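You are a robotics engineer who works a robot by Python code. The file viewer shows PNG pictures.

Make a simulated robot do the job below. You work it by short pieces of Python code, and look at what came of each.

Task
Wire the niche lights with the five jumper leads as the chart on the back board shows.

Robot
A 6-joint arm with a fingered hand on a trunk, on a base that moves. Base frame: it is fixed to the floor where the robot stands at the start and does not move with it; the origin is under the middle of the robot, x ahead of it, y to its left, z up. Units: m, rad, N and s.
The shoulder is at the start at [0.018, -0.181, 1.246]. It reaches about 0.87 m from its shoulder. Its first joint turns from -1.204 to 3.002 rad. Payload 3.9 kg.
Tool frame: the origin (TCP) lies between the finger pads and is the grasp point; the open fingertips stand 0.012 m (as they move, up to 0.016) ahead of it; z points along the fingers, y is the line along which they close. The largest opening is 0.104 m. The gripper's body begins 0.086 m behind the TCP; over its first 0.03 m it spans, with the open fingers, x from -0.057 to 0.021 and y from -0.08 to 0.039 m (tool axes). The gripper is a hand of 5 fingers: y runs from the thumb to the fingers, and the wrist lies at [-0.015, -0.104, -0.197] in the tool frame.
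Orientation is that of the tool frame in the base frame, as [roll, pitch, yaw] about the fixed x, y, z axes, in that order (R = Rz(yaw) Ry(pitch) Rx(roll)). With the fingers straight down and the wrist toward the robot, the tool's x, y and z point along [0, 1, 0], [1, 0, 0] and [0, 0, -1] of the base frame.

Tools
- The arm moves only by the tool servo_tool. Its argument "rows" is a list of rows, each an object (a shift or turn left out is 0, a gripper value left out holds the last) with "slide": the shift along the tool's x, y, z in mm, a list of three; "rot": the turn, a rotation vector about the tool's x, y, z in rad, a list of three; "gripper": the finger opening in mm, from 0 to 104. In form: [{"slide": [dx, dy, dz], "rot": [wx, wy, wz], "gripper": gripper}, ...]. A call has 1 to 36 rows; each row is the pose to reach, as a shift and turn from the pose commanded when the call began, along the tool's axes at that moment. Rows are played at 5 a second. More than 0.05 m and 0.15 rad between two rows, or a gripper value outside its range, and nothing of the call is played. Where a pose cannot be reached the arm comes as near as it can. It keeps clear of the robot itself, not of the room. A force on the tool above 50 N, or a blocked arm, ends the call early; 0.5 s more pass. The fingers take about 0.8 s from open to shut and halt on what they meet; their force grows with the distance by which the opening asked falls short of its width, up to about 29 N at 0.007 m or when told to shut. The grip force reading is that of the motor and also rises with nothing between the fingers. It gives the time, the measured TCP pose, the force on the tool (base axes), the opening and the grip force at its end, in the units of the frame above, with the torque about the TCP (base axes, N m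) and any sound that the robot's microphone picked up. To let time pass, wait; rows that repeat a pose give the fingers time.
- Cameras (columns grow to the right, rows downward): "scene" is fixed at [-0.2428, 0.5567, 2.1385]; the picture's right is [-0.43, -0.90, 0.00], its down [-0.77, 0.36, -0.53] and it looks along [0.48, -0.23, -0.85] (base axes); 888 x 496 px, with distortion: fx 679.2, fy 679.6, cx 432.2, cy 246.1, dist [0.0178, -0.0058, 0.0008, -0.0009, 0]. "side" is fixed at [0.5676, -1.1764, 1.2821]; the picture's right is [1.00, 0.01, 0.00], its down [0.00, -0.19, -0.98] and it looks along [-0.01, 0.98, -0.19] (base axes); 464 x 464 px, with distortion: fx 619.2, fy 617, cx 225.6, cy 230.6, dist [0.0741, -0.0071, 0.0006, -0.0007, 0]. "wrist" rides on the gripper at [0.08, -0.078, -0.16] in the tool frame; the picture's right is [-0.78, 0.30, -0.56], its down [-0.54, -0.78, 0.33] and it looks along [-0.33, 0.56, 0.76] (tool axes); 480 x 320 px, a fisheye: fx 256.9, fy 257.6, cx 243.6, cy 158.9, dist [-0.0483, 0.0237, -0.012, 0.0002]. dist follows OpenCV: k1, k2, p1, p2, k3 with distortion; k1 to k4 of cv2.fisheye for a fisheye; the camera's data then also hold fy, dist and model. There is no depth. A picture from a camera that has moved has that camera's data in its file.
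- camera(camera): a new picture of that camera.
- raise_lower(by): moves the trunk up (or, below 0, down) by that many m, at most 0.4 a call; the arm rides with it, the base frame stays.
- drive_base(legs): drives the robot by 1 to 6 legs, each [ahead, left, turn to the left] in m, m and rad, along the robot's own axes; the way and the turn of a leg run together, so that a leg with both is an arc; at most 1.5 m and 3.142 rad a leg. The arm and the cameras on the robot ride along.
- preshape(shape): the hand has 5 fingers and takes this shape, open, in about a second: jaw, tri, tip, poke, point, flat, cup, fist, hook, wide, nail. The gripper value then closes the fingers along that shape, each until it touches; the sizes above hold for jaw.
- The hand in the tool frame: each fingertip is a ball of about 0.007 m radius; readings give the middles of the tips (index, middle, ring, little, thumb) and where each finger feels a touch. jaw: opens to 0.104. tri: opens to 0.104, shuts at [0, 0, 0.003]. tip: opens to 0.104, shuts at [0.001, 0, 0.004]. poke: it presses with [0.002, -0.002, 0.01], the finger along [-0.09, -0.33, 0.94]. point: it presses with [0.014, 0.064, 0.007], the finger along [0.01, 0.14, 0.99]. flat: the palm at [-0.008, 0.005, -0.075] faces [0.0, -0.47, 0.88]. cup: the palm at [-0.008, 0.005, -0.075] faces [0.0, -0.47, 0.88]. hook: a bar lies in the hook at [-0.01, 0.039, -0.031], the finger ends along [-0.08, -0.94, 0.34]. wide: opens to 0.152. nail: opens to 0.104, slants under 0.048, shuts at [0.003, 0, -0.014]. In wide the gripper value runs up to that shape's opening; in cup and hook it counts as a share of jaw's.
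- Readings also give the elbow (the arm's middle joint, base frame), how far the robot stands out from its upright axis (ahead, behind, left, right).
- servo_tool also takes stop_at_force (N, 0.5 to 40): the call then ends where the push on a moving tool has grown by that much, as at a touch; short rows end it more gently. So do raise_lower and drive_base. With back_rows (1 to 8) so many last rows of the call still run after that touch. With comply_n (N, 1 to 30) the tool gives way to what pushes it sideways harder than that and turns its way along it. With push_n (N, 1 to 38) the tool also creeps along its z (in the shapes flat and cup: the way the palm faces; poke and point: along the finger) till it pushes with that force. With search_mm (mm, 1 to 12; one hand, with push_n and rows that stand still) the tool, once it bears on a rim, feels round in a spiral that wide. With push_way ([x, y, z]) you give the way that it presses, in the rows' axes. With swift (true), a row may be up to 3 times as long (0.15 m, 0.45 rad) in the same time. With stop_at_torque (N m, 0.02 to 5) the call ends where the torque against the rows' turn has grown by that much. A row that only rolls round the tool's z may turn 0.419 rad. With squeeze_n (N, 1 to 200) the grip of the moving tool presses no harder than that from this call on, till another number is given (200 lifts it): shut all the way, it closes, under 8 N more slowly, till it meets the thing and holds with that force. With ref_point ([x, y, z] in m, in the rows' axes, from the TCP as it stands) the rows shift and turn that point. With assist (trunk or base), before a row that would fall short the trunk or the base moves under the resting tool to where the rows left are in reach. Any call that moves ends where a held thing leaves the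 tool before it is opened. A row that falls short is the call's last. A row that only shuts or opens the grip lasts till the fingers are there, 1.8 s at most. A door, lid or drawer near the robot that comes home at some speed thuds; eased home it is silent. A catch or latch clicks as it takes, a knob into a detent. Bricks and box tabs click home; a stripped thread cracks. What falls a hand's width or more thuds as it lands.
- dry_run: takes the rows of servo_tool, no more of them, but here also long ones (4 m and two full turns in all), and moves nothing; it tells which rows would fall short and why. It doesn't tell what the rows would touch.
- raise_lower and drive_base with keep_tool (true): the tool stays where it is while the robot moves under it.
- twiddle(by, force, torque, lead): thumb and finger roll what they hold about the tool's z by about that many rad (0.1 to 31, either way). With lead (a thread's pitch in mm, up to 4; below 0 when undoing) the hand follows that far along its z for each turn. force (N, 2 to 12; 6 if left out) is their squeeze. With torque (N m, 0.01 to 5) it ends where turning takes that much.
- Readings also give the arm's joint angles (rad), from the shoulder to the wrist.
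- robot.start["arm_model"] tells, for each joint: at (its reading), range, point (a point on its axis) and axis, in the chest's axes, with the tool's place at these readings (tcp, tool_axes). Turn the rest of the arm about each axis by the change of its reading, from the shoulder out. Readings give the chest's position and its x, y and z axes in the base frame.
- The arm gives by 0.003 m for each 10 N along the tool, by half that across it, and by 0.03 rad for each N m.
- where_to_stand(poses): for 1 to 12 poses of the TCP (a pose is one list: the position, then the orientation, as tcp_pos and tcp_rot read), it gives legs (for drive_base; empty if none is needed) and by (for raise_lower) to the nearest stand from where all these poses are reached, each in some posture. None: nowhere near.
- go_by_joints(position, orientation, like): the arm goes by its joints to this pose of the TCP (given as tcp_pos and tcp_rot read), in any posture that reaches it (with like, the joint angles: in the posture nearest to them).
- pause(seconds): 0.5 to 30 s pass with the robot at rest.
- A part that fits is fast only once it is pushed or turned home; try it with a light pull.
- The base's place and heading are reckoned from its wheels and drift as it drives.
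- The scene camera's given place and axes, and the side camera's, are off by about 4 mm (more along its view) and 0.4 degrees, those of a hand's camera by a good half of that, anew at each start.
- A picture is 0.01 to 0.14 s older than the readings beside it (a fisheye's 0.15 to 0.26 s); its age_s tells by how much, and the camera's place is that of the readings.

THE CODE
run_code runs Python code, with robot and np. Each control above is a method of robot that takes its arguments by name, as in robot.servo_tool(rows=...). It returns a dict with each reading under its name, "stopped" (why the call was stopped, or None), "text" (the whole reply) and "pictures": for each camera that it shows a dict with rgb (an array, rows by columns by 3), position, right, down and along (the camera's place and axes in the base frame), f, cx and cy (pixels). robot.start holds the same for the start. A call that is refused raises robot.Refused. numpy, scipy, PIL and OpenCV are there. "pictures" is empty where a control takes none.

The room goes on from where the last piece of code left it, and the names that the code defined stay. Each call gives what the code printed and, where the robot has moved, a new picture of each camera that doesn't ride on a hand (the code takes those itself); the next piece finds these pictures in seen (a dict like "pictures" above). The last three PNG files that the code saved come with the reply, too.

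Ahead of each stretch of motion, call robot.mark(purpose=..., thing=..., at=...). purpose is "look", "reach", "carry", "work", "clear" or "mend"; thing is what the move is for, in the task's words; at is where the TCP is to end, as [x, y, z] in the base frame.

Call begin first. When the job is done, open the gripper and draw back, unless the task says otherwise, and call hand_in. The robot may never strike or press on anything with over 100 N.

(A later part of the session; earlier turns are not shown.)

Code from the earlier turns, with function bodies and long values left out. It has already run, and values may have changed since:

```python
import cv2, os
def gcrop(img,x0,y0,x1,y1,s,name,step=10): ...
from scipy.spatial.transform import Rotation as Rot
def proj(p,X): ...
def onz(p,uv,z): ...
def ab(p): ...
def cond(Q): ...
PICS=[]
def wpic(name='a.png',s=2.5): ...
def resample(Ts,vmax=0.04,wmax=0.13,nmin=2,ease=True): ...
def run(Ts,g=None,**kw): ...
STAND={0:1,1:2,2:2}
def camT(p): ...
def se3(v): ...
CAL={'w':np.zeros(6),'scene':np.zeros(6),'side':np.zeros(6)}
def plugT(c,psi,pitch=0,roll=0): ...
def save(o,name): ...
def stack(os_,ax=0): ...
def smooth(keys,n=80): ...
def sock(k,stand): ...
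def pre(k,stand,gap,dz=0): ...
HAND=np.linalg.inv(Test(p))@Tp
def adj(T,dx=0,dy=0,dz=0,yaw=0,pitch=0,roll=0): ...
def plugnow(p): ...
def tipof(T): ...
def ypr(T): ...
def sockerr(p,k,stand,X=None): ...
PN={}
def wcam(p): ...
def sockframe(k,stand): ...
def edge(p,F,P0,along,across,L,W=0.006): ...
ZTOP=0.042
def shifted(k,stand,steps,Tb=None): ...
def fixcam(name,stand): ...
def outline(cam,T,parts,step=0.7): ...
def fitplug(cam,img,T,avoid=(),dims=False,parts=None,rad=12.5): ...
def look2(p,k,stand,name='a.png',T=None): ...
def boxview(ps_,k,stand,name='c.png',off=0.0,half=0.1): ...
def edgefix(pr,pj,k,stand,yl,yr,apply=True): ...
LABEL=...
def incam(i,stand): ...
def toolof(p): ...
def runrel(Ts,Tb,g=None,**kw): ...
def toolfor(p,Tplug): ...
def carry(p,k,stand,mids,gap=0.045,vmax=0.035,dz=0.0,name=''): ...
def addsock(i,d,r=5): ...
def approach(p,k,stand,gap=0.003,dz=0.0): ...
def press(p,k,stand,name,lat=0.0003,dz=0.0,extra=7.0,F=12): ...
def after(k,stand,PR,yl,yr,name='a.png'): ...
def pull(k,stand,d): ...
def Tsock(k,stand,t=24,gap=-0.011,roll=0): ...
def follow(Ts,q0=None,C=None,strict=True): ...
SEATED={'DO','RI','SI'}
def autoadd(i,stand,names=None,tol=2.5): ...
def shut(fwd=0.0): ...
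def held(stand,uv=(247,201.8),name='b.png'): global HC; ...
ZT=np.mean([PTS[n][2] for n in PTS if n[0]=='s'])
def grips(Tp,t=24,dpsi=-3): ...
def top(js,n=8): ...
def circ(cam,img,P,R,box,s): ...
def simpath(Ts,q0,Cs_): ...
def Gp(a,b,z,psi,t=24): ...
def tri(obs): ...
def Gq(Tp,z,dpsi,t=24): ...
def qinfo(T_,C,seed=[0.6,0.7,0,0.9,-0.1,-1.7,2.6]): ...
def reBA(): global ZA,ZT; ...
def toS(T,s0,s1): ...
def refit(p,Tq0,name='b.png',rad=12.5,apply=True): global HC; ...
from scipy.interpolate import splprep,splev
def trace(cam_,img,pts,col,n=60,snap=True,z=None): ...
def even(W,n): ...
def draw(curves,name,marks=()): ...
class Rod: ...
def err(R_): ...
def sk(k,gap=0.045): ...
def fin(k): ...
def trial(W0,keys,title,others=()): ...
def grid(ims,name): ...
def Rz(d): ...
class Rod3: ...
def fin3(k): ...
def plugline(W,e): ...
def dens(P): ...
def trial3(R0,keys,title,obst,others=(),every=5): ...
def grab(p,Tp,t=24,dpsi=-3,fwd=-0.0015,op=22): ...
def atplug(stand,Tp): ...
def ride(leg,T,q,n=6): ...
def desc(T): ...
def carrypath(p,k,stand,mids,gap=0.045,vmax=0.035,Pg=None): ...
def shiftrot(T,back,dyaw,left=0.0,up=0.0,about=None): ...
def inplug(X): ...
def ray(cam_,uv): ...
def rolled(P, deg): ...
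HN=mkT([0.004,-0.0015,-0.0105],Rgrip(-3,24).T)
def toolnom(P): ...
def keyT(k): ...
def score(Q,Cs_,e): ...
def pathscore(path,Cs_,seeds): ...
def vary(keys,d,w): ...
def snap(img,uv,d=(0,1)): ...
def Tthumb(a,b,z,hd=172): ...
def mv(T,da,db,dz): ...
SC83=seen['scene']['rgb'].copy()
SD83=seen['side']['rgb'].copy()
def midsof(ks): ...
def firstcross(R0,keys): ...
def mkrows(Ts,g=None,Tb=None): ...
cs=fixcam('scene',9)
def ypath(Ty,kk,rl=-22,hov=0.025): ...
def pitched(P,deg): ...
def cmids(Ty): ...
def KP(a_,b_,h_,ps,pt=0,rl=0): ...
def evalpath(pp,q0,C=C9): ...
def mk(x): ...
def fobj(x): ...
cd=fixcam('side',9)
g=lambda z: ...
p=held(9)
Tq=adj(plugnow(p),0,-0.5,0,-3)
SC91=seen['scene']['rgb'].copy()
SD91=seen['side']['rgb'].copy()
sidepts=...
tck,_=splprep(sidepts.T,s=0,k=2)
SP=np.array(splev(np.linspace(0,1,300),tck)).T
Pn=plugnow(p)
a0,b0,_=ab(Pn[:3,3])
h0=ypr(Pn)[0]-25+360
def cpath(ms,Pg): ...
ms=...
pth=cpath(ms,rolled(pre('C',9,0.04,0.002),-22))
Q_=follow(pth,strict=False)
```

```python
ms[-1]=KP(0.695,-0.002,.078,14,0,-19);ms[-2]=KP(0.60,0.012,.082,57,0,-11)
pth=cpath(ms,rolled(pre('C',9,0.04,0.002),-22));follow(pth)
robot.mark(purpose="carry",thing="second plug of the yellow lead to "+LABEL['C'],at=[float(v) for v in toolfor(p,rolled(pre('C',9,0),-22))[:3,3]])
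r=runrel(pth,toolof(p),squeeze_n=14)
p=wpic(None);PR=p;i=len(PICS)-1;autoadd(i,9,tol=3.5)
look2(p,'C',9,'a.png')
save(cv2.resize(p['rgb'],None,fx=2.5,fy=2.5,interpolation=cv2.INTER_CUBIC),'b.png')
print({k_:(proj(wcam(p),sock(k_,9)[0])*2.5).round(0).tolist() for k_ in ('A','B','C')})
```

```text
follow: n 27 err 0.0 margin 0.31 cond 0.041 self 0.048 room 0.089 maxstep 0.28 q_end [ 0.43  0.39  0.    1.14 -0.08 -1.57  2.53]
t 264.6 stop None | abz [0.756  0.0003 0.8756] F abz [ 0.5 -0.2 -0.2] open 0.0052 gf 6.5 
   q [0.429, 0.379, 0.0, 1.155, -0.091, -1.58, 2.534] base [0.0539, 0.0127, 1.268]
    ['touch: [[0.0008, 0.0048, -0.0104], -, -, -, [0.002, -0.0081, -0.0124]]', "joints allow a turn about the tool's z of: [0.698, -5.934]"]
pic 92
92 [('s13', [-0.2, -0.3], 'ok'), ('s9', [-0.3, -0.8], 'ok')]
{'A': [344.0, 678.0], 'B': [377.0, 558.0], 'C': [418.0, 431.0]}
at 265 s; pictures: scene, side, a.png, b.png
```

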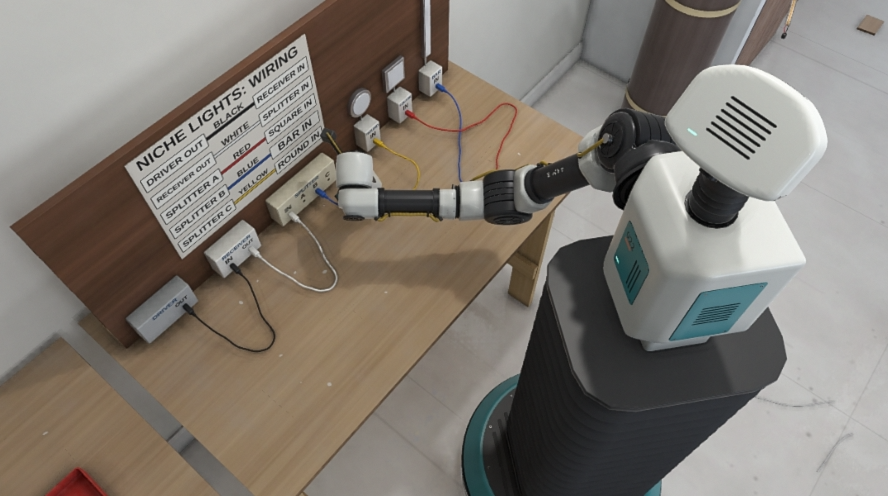

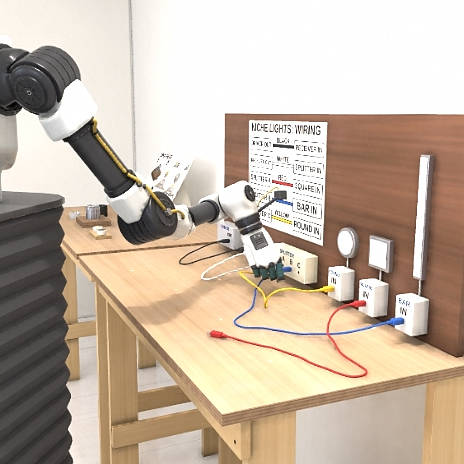

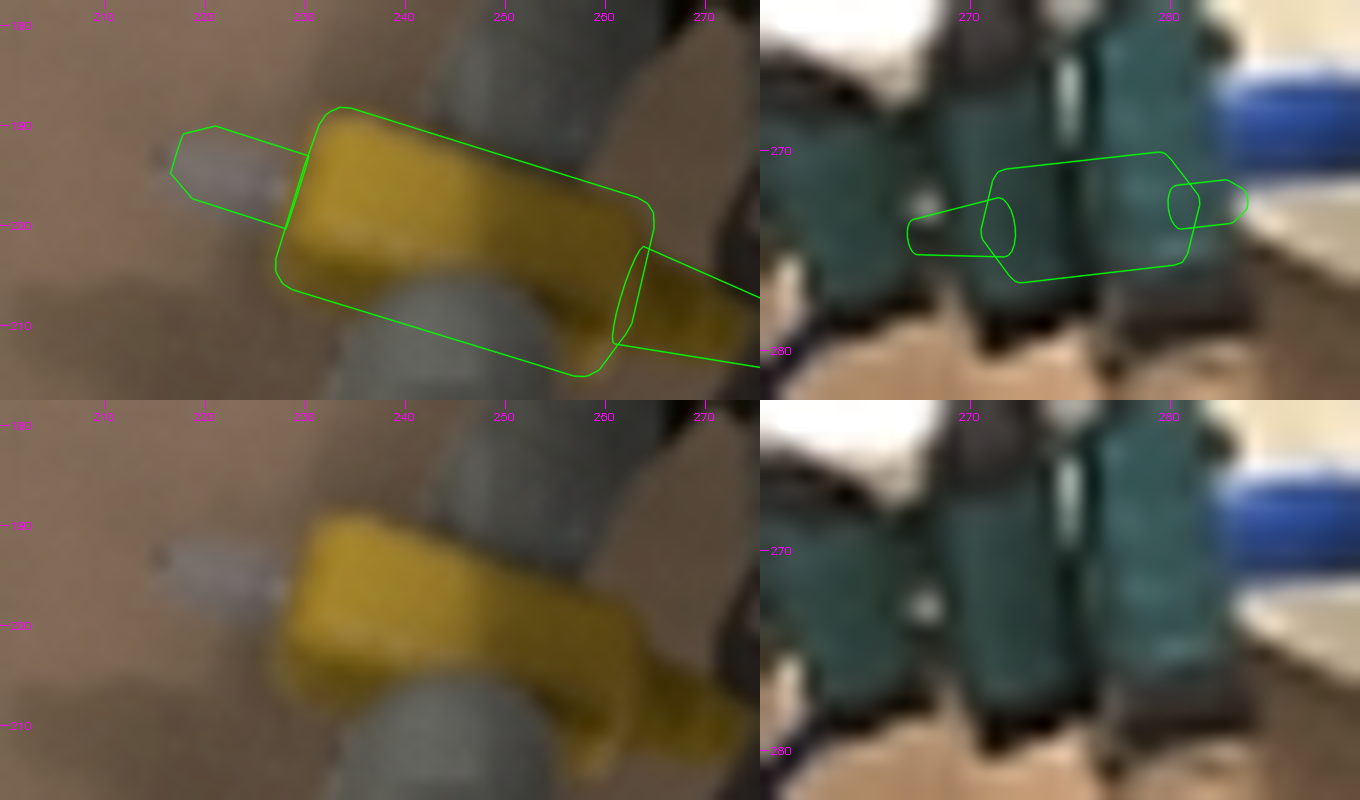

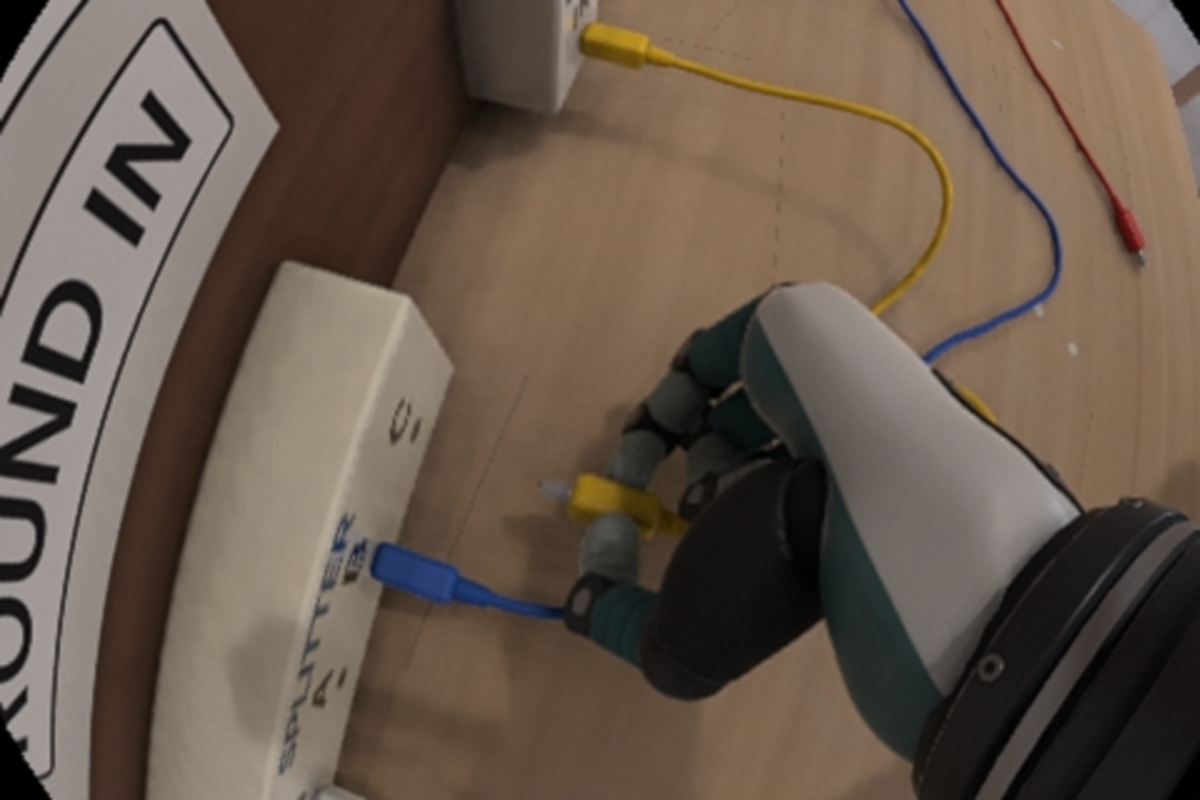

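```python
addsock(i,{'C':(415,430),'A':(342,679)},3)
reBA()
print(proj(wcam(p),sock('C',9)[0]),proj(wcam(p),sock('A',9)[0]))
Tq=refit(p,adj(plugnow(p),0.3,0.4,0,0),rad=11.5)
F=sockframe('C',9);yr=-0.030+edge(p,F,[0.021,-0.030,ZTOP],[1,0,0],[0,1,0],0.012);print(yr)
sockerr(p,'C',9)
boxview([p],'C',9,half=0.09,off=0.03)
```

```text
C [165.76 172.  ] A [136.31 271.02] 
table z 0.8387 socket z 0.8835
[165.7684 171.9824] [136.3539 271.0033]
fit [-0.15  0.35  0.12] -0.1605
plug px [245.4743 202.8329] yaw in hand 12.9 in tool [ 0.0031 -0.0021 -0.0101]
-0.027312356468393188
socket from tip: ahead 41.0 left -3.3 up -2.2 mm; plug ypr [23.6  0.1 21.9] want 23.4
at 265 s; pictures: b.png, c.png
```

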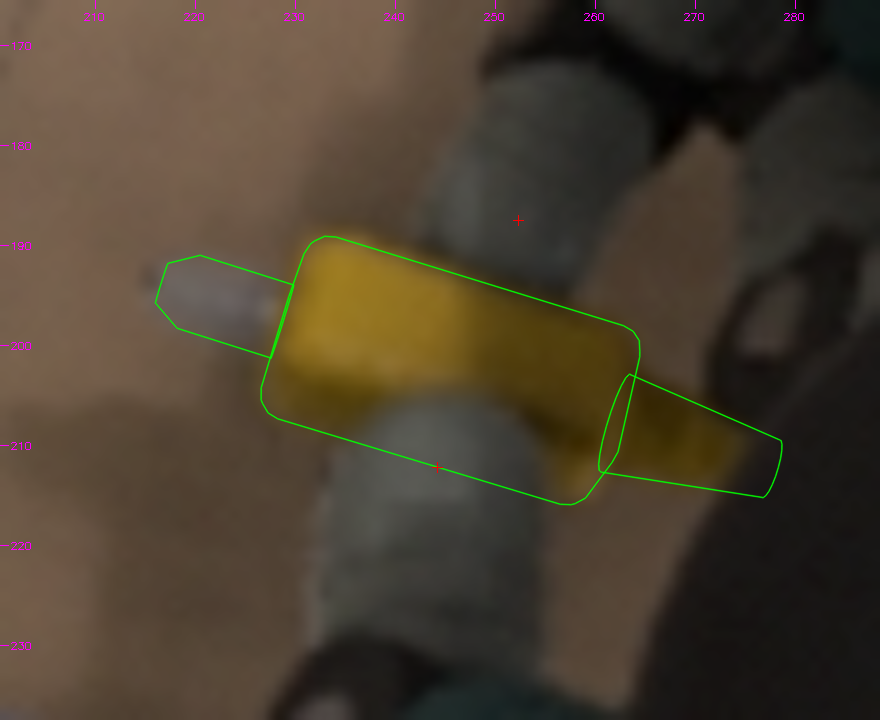

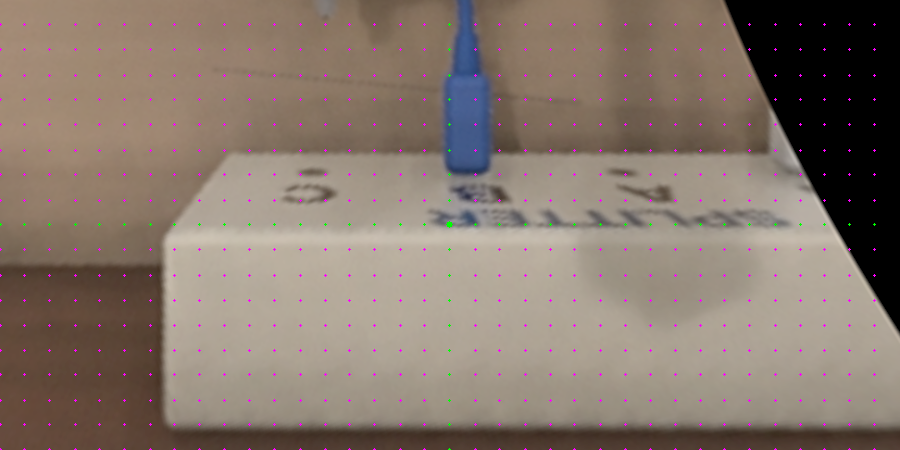

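```python
if 'pre0' not in globals(): pre0=pre
ROLLK={'C':-22}
def pre(k,stand,gap,dz=0): return rolled(pre0(k,stand,gap,dz),ROLLK.get(k,0))
def edgefix1(pr,pj,k,stand,y,apply=True):
    F=sockframe(k,stand);o=[y+edge(q_,F,[0.021,y,ZTOP],[1,0,0],[0,1,0],0.012) for q_ in (pr,pj)];d=o[0]-o[1]
    print('edge',np.round(np.array(o)*1000,2),'camera really left %.2f mm'%(d*1000))
    if apply:
        j=[n for n,q in enumerate(PICS) if q is pj][0];T=camT(wcam(pj));T[:3,3]+=d*F[:3,1]
        D=np.linalg.inv(pj['C']@se3(CAL['w']))@T;PN[j]=np.r_[D[:3,3],Rot.from_matrix(D[:3,:3]).as_rotvec()]
def after1(k,stand,PR,y,name='a.png'):
    p=wpic(None);STAND[len(PICS)-1]=stand;edgefix1(PR,p,k,stand,y);sockerr(p,k,stand);look2(p,k,stand,name);return p
Tb=toolof(p);Tg=toolfor(p,pre('C',9,0.004));m=toolfor(p,pre('C',9,0.02))
path=resample(smooth([Tb,m,Tg]),vmax=0.012);follow(path);r=runrel(path,Tb,stop_at_force=4)
p=after1('C',9,PR,yr)
boxview([PR,p],'C',9,half=0.09,off=0.03)
```

```text
follow: n 5 err 0.0 margin 0.46 cond 0.073 self 0.06 room 0.1 maxstep 0.07 q_end [ 0.57  0.4   0.    0.9  -0.09 -1.45  2.49]
t 266.8 stop None | abz [ 0.7932 -0.0015  0.8707] F abz [0.4 0.5 0. ] open 0.0052 gf 6.8 
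   q [0.567, 0.394, 0.0, 0.904, -0.103, -1.452, 2.492] base [0.0539, 0.0127, 1.268]
    ['touch: [[0.0024, 0.0042, -0.0122], -, -, -, [0.0033, -0.0073, -0.013]]', "joints allow a turn about the tool's z of: [0.698, -3.491]"]
pic 93
edge [-27.31 -25.99] camera really left -1.33 mm
socket from tip: ahead 3.0 left -0.4 up 1.8 mm; plug ypr [23.7  0.2 21.9] want 23.4
at 267 s; pictures: scene, side, a.png, c.png
```

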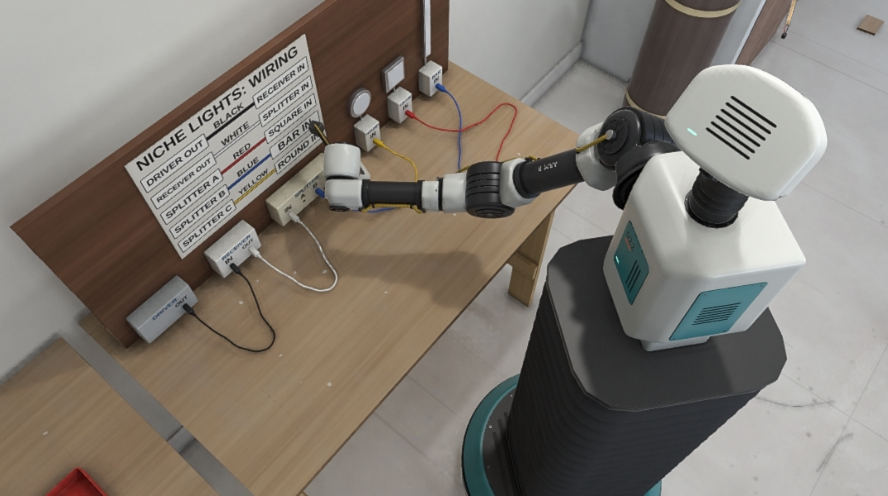

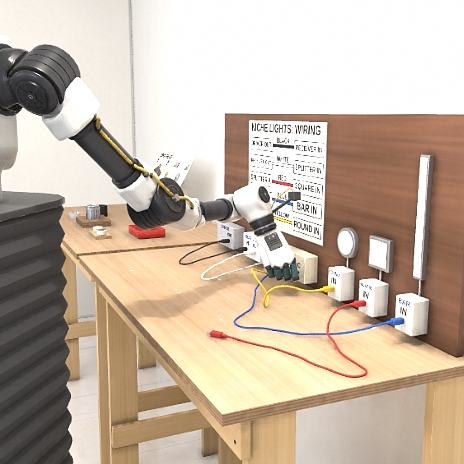

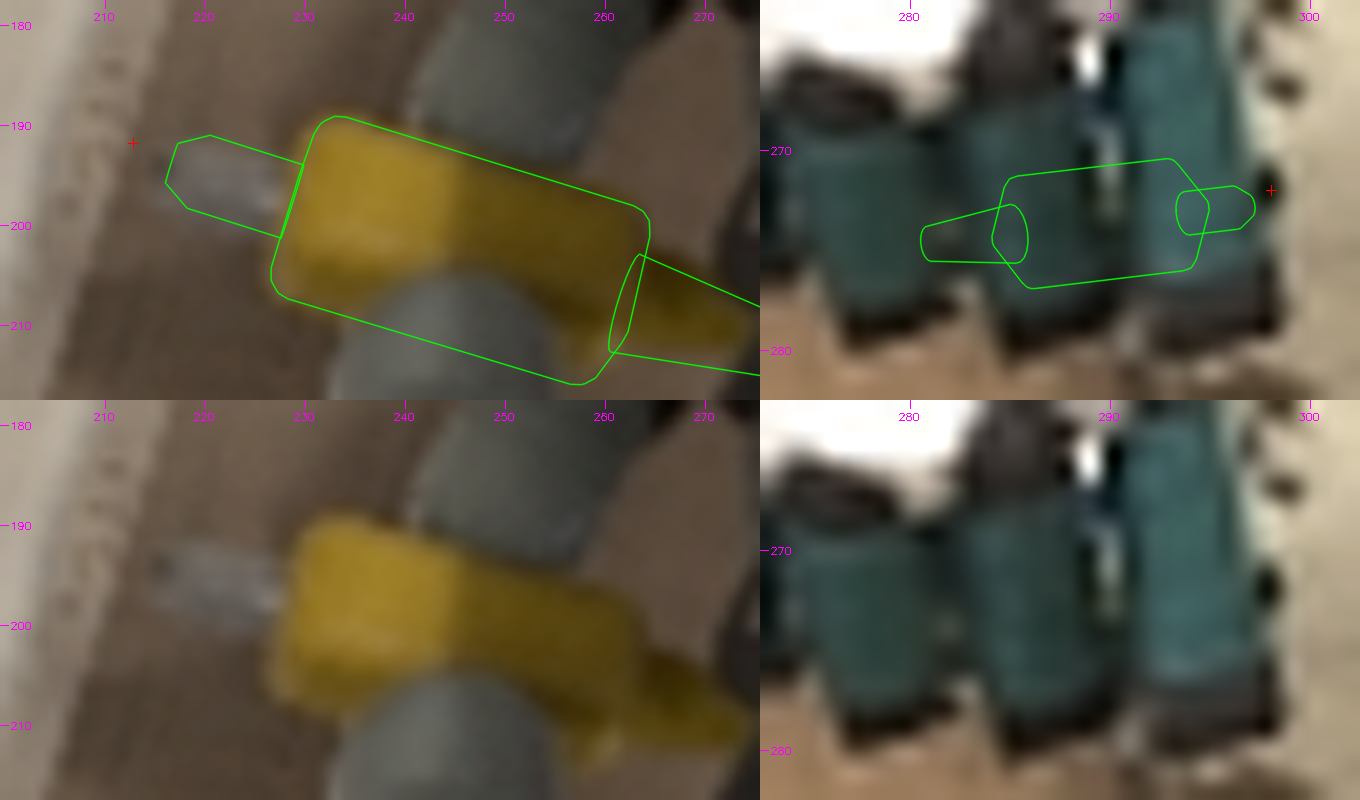

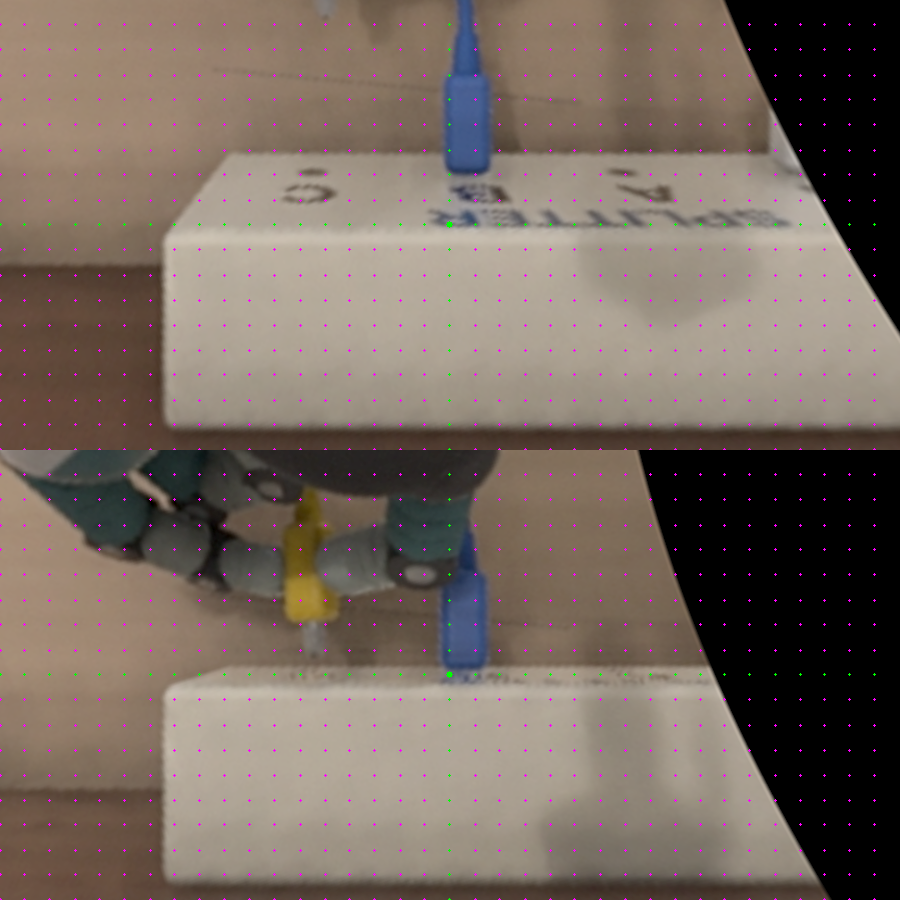

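```python
Tq=refit(p,adj(plugnow(p),0.3,0.1,0,2.5),rad=11.5)
sockerr(p,'C',9)
```

```text
fit [ 0.33 -0.58  0.94] -0.1718
plug px [244.7576 201.9913] yaw in hand 16.9 in tool [ 0.0037 -0.0017 -0.0099]
socket from tip: ahead 2.4 left -1.5 up 1.3 mm; plug ypr [27.7  1.8 21.8] want 23.4
at 267 s; pictures: b.png
```

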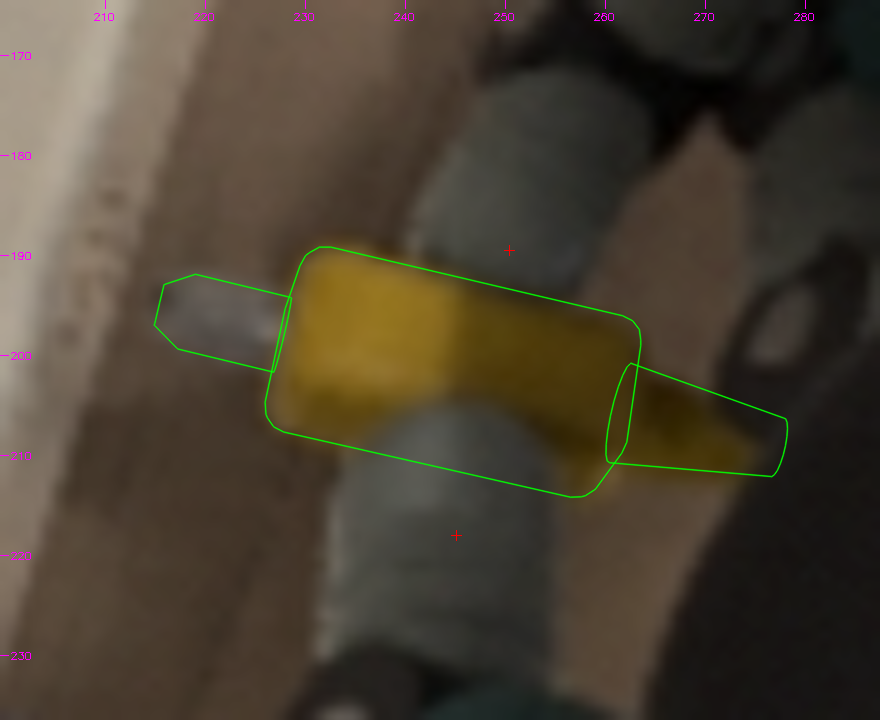

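```python
Tq=adj(Tq,0,0.3,0,-2.5);HC=np.linalg.inv(camT(wcam(p)))@Tq;sockerr(p,'C',9)
r=press(p,'C',9,"second plug of the yellow lead",lat=0.0002,dz=-0.0005,extra=8.5,F=19)
p=after1('C',9,PR,yr)
```

```text
socket from tip: ahead 2.4 left -0.9 up 1.6 mm; plug ypr [25.4  0.9 21.9] want 23.4
t 269.3 stop None | abz [ 0.8081 -0.003   0.8719] F abz [-13.4   0.1   1.7] open 0.0044 gf 20.4 
   q [0.688, 0.396, 0.0, 0.705, -0.115, -1.395, 2.491] base [0.0537, 0.0127, 1.268]
    ['touch: [[0.0004, 0.0044, -0.0078], -, -, -, [-0.0005, -0.0077, -0.0102]]', "joints allow a turn about the tool's z of: [0.349, -2.094]"]
pic 94
edge [-27.31 -26.52] camera really left -0.79 mm
socket from tip: ahead -13.2 left 0.1 up 1.1 mm; plug ypr [23.4 -0.4 22. ] want 23.4
at 269 s; pictures: scene, side, a.png
```

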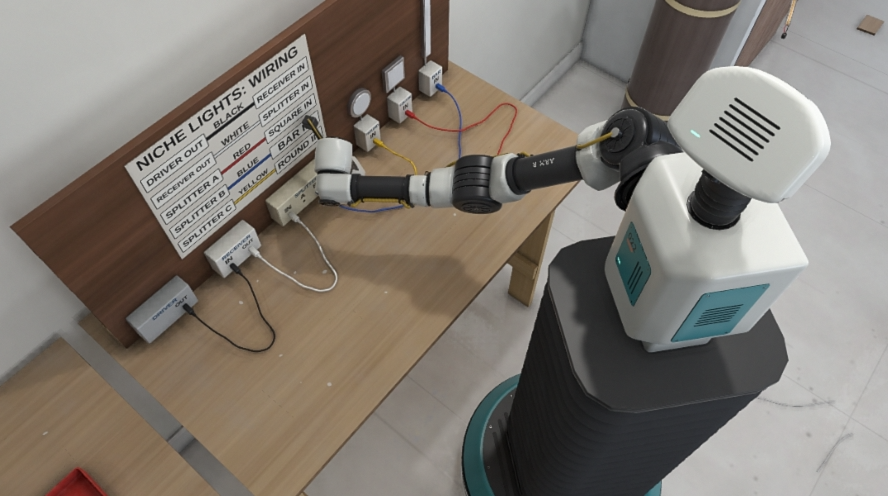

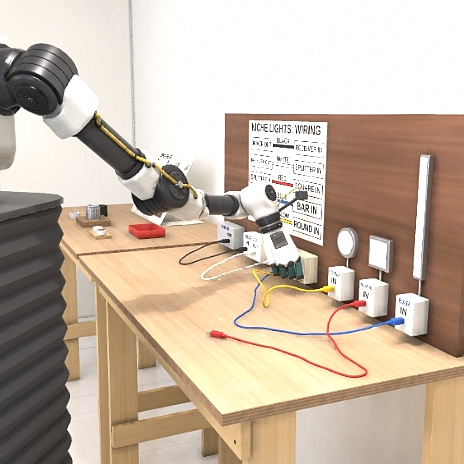

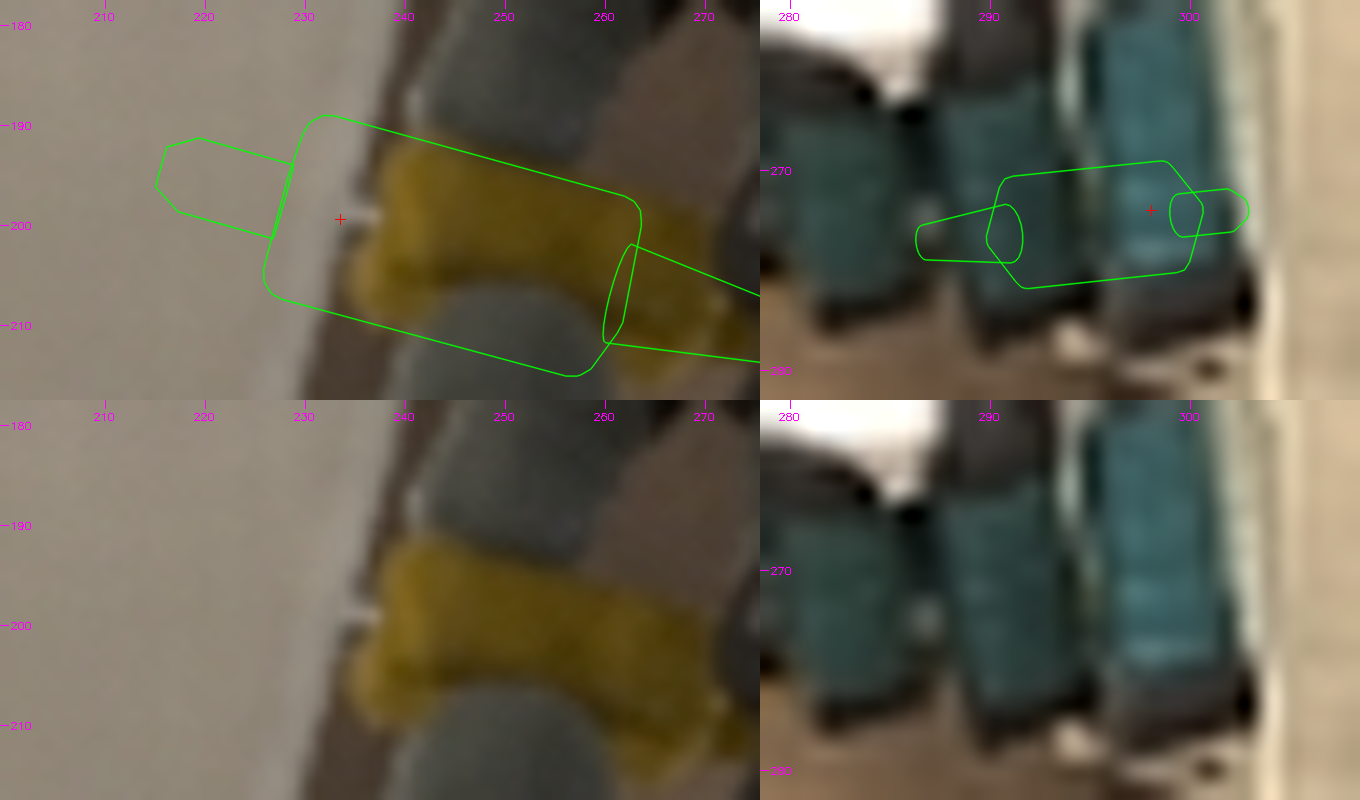

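```python
r=run(shifted('C',9,[(1.2,0,0.1),(2.4,0,0.2),(3.4,0,0.2)]),stop_at_force=6)
p=after1('C',9,PR,yr)
```

```text
t 270.1 stop None | abz [ 0.8118 -0.0023  0.8719] F abz [-12.    0.8   2.1] open 0.0044 gf 20.4 
   q [0.709, 0.396, 0.0, 0.67, -0.122, -1.377, 2.487] base [0.0539, 0.0127, 1.268]
    ['touch: [[0.0016, 0.0048, -0.0079], -, -, -, [-0.0014, -0.007, -0.0109]]', "joints allow a turn about the tool's z of: [0.175, -2.094]", 'heard: snap']
   end err mm [ 0.2  0.8 -0.2] deg [ 0.  0. -0.]
pic 95
edge [-27.31 -26.54] camera really left -0.77 mm
socket from tip: ahead -16.4 left 0.2 up 1.1 mm; plug ypr [23.4 -0.4 21.9] want 23.4
at 270 s; pictures: scene, side, a.png
```

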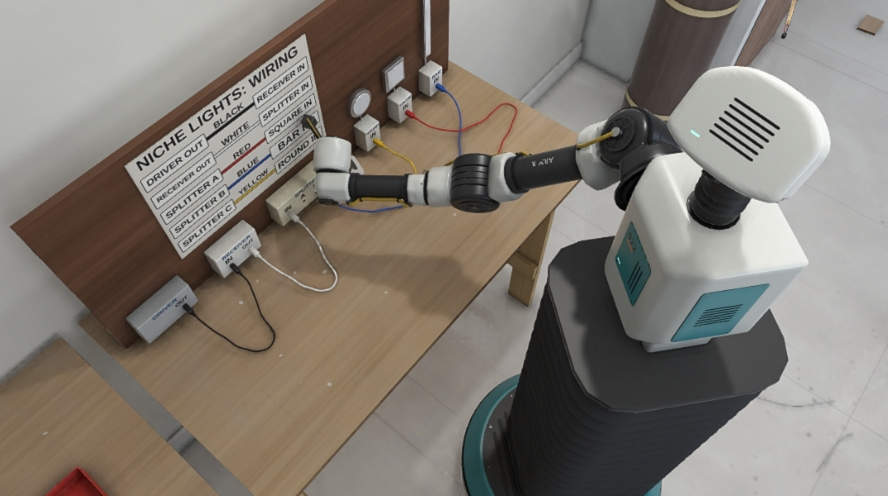

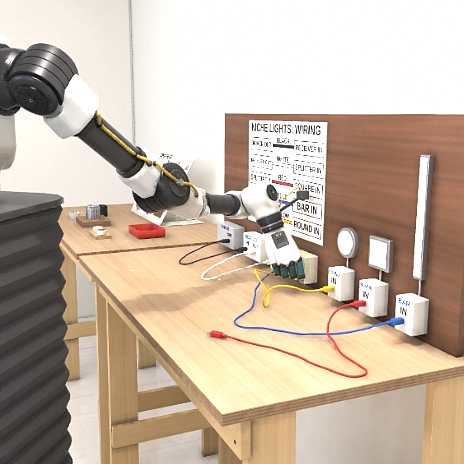

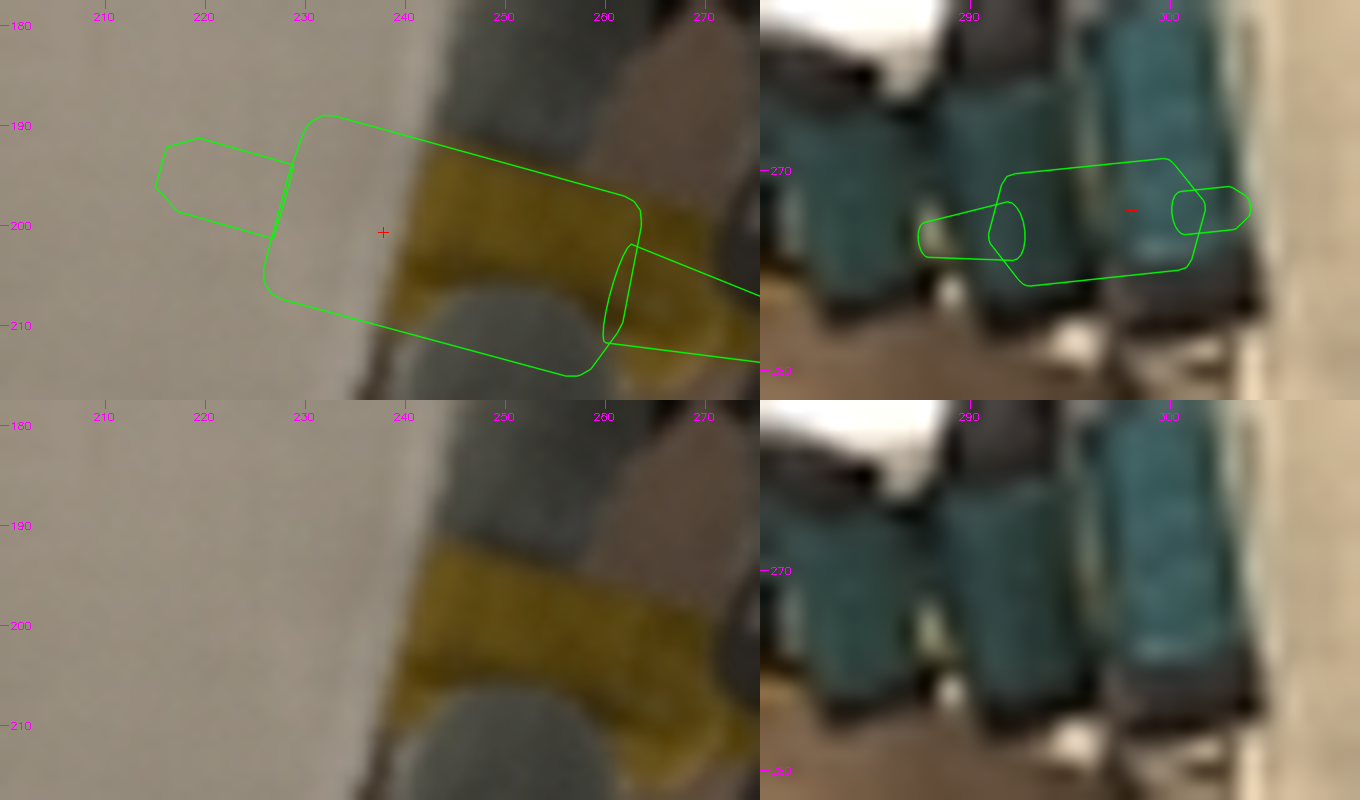

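```python
r=pull('C',9,10.4)
p=after1('C',9,PR,yr)
save(cv2.resize(p['rgb'],None,fx=2.5,fy=2.5,interpolation=cv2.INTER_CUBIC),'b.png')
```

```text
t 271.2 stop None | abz [ 0.8073 -0.0017  0.8717] F abz [ 3.7 -0.3 -0.7] open 0.0042 gf 19.7 
   q [0.661, 0.396, 0.0, 0.761, -0.112, -1.419, 2.494] base [0.0541, 0.0128, 1.268]
    ['touch: [[0.0018, 0.0034, -0.0099], -, -, -, [-0.0003, -0.0088, -0.0118]]', "joints allow a turn about the tool's z of: [0.349, -2.094]"]
   end err mm [ 5.9  0.4 -0.2] deg [ 0.19  0.08 -0.09]
pic 96
edge [-27.31 -26.28] camera really left -1.03 mm
socket from tip: ahead -12.4 left -0.5 up 0.7 mm; plug ypr [23.5 -0.3 22. ] want 23.4
at 271 s; pictures: scene, side, a.png, b.png
```

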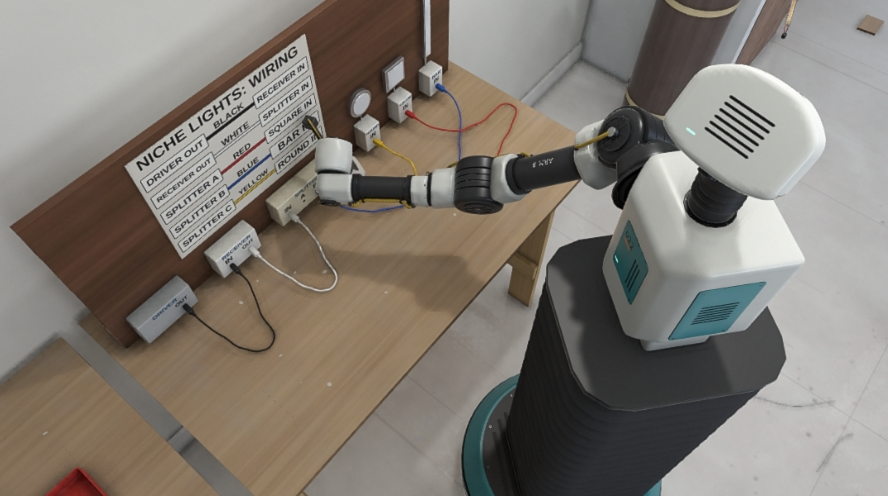

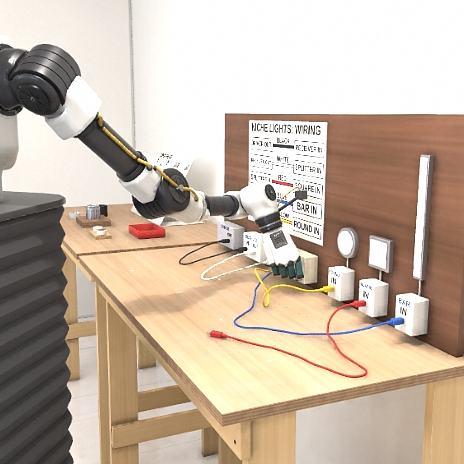

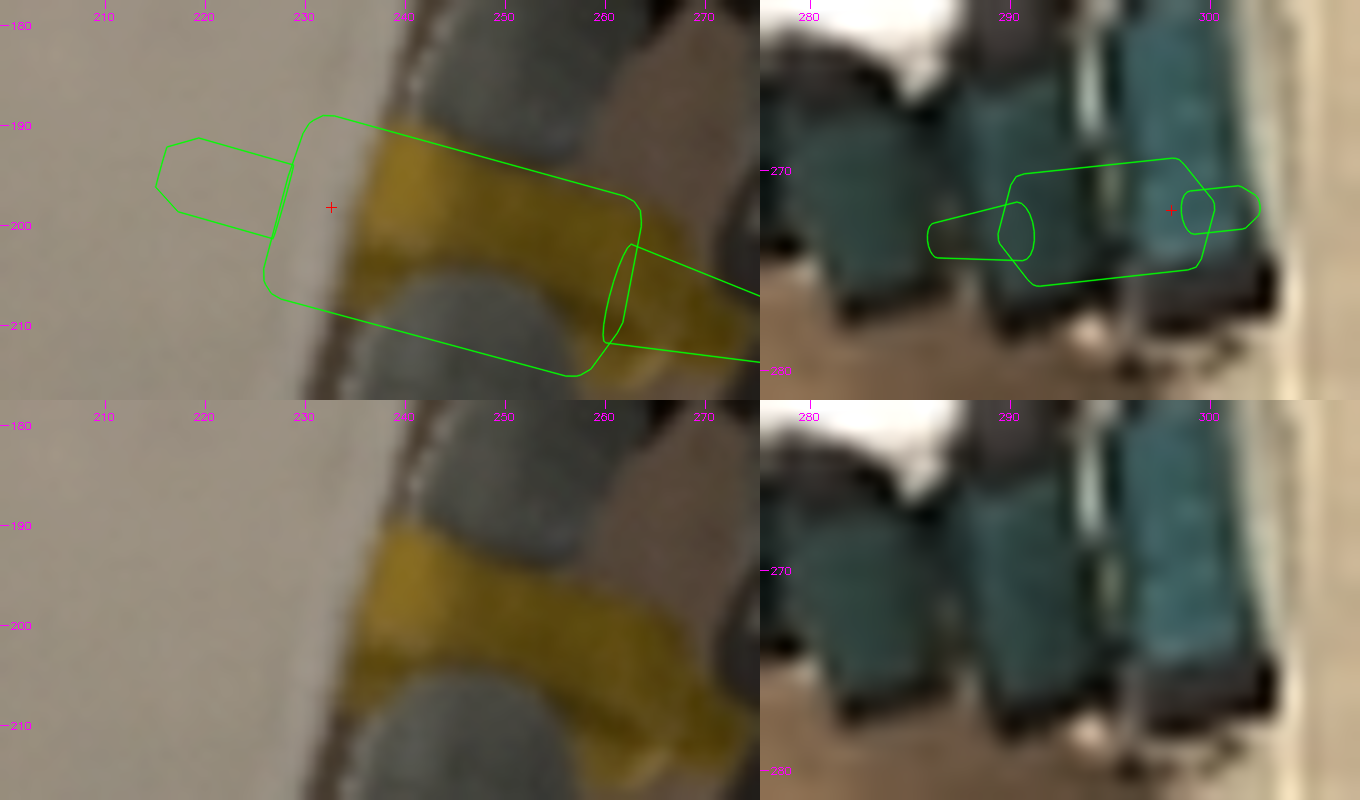

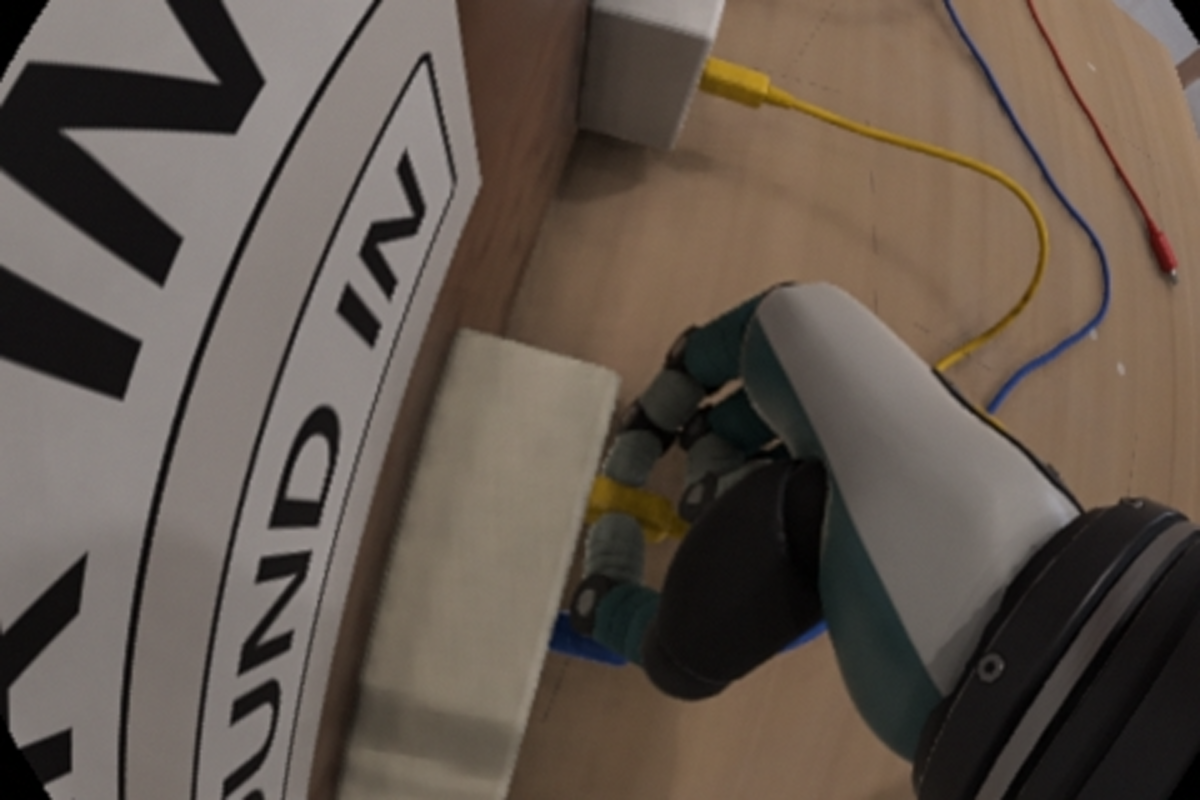

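```python
SEATED.add('C')
p83=PICS[83]
a_=gcrop(p83['rgb'],215,120,320,270,5,None)
b_=gcrop(SC83,420,235,480,295,12,None)
c_=gcrop(SD83,140,265,200,320,12,None)
save(a_,'a.png');save(stack([b_,c_],1) if b_.shape[0]==c_.shape[0] else b_,'b.png');save(c_,'c.png')
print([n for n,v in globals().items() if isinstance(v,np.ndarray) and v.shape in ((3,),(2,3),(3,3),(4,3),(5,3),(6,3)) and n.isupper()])
```

```text
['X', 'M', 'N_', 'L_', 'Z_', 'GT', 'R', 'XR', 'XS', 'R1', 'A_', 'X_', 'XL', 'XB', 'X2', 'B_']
at 271 s; pictures: a.png, b.png, c.png
```

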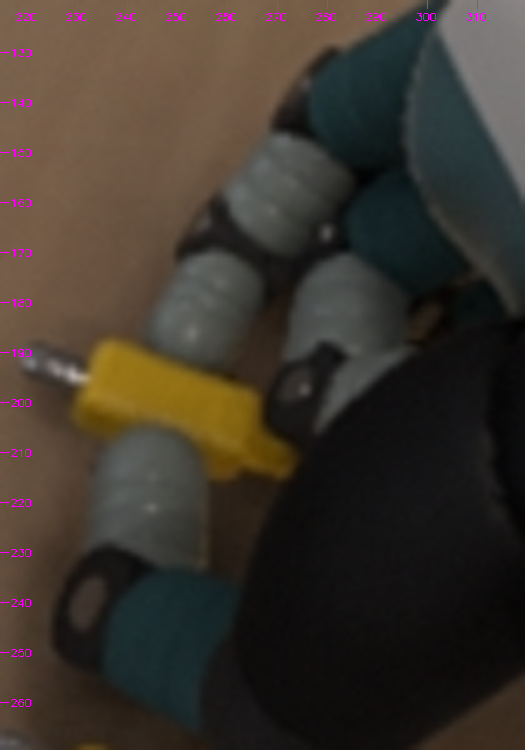

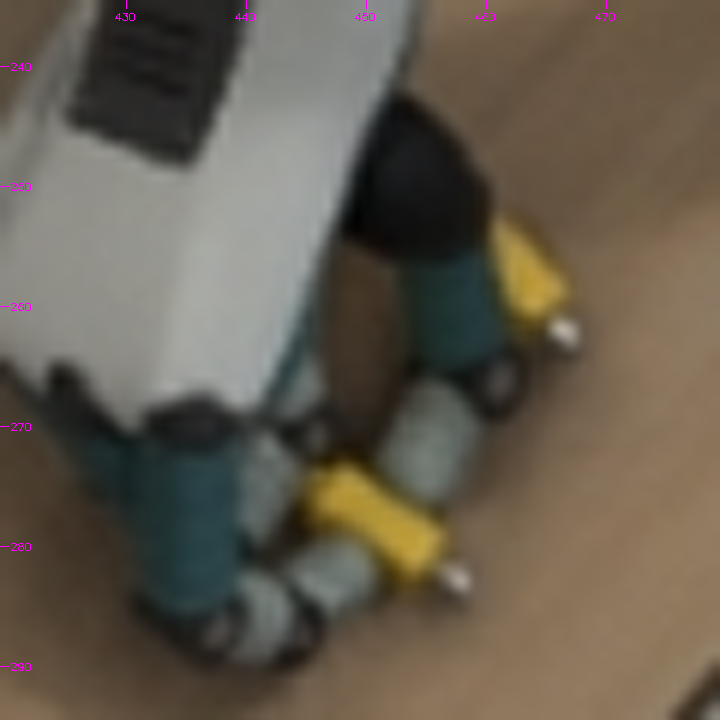

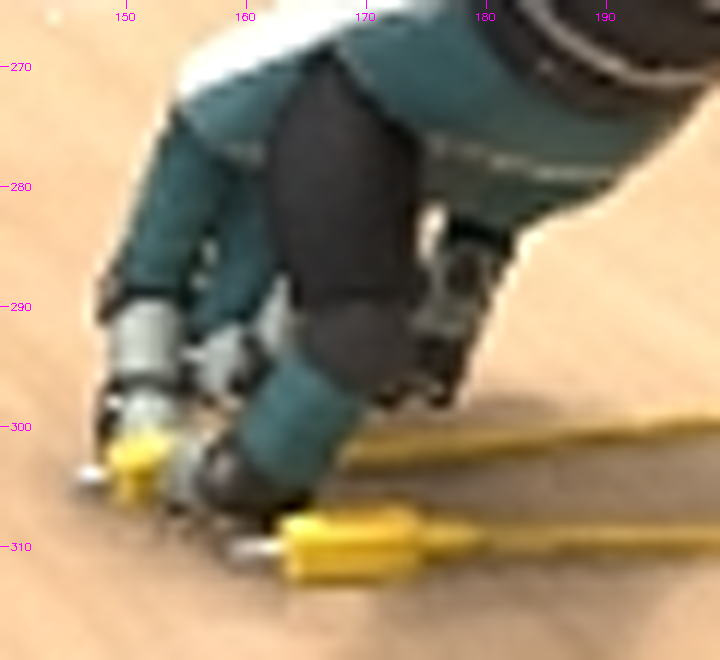

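```python
cw=wcam(p83);cs=fixcam('scene',9);cd=fixcam('side',9)
Pp=plugT(onz(cw,(247.3,202.0),ZT+0.0056),ypr(toolof(p83)@HN)[0])
def tri3(obs):
    from scipy.optimize import least_squares
    f=lambda X:np.concatenate([(proj(c,X)-np.array(u))*w for c,u,w in obs])
    s=least_squares(f,Pp[:3,3]);return (np.linalg.inv(Pp)@np.r_[s.x,1])[:3]*1000,s.fun
os_=np.array([457.5,282.7])-proj(cs,tipof(Pp)-0.001*Pp[:3,0]);od=np.array([146.5,304])-proj(cd,tipof(Pp)-0.001*Pp[:3,0]);print(os_,od)
for nm,uw,us,ud in [('thumb IP disc',(232.5,240.5),(461.3,266.3),(158,303.7)),('index DIP disc',(256,165),(444.5,288),(148.5,299.5)),('index PIP disc',(273.5,139),(437.7,287),(148.5,288.5)),
                    ('thumb distal mid',(244.5,218),(455.2,271.5),(155,304)),('index distal mid',(255.5,180),(447,282.7),(152,299.5)),('index middle mid',(271.5,156),(441,286),(151.3,292.5)),('thumb prox mid',(250,246),(457,260.5),(164.5,299.5)),('thumb MCP',(268,255),(455,251),(169.5,293))]:
    X_,res=tri3([(cw,uw,1),(cs,np.array(us)-os_,1),(cd,np.array(ud)-od,1)]);print(nm,X_.round(1),res.round(1))
```

```text
[-1.0542 -0.8382] [ 0.5516 -1.0476]
thumb IP disc [ 3.7 33.2  8.5] [-0.7  0.  -1.6 -0.1  0.8 -0.4]
index DIP disc [  1.9 -30.5   2.1] [-0.9  0.2 -1.9 -0.   0.7 -1. ]
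index PIP disc [ -4.  -44.   22.3] [-0.5 -0.1 -0.9 -0.3  0.8 -0.1]
thumb distal mid [ 0.  14.4  4.3] [-1.   0.1 -1.7  0.9  2.2 -1.4]
index distal mid [ -0.6 -16.6   4.3] [-0.7  0.1 -1.7 -0.4  0.4 -0.5]
index middle mid [ -6.2 -34.3  14.5] [-1.1 -0.1 -2.4 -1.4  0.5 -0. ]
thumb prox mid [-7.  35.9 17.5] [ 0.   0.3 -0.5  0.3 -0.8 -0.4]
thumb MCP [-15.3  42.9  34.6] [ 0.4  0.6  0.4  1.7 -1.3 -0.8]
at 271 s; pictures: none, as the robot has not moved
```

```python
import linecache
keys_=[k for k in linecache.cache if not k.startswith('/')]
print(len(keys_),keys_[:3])
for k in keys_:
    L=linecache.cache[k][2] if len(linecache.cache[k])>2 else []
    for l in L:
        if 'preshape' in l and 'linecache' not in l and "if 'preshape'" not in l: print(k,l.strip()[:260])
print({k_:ab(sock(k_,9)[0]).round(4).tolist() for k_ in ('SI','A','B','C')})
print([(j,round(q_.get('opening',-1),4) if isinstance(q_.get('opening',None),float) else None) for j,q_ in enumerate(PICS[:3])],PICS[10].keys())
```

```text
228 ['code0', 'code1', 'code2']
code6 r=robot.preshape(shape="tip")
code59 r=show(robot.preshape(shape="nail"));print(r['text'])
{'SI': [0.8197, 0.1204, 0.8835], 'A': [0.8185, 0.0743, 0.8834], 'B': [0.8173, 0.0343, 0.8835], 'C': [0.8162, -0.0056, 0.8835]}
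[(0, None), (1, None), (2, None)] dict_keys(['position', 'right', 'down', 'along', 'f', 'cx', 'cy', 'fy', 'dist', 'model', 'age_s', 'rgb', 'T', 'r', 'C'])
at 271 s; pictures: none, as the robot has not moved
```

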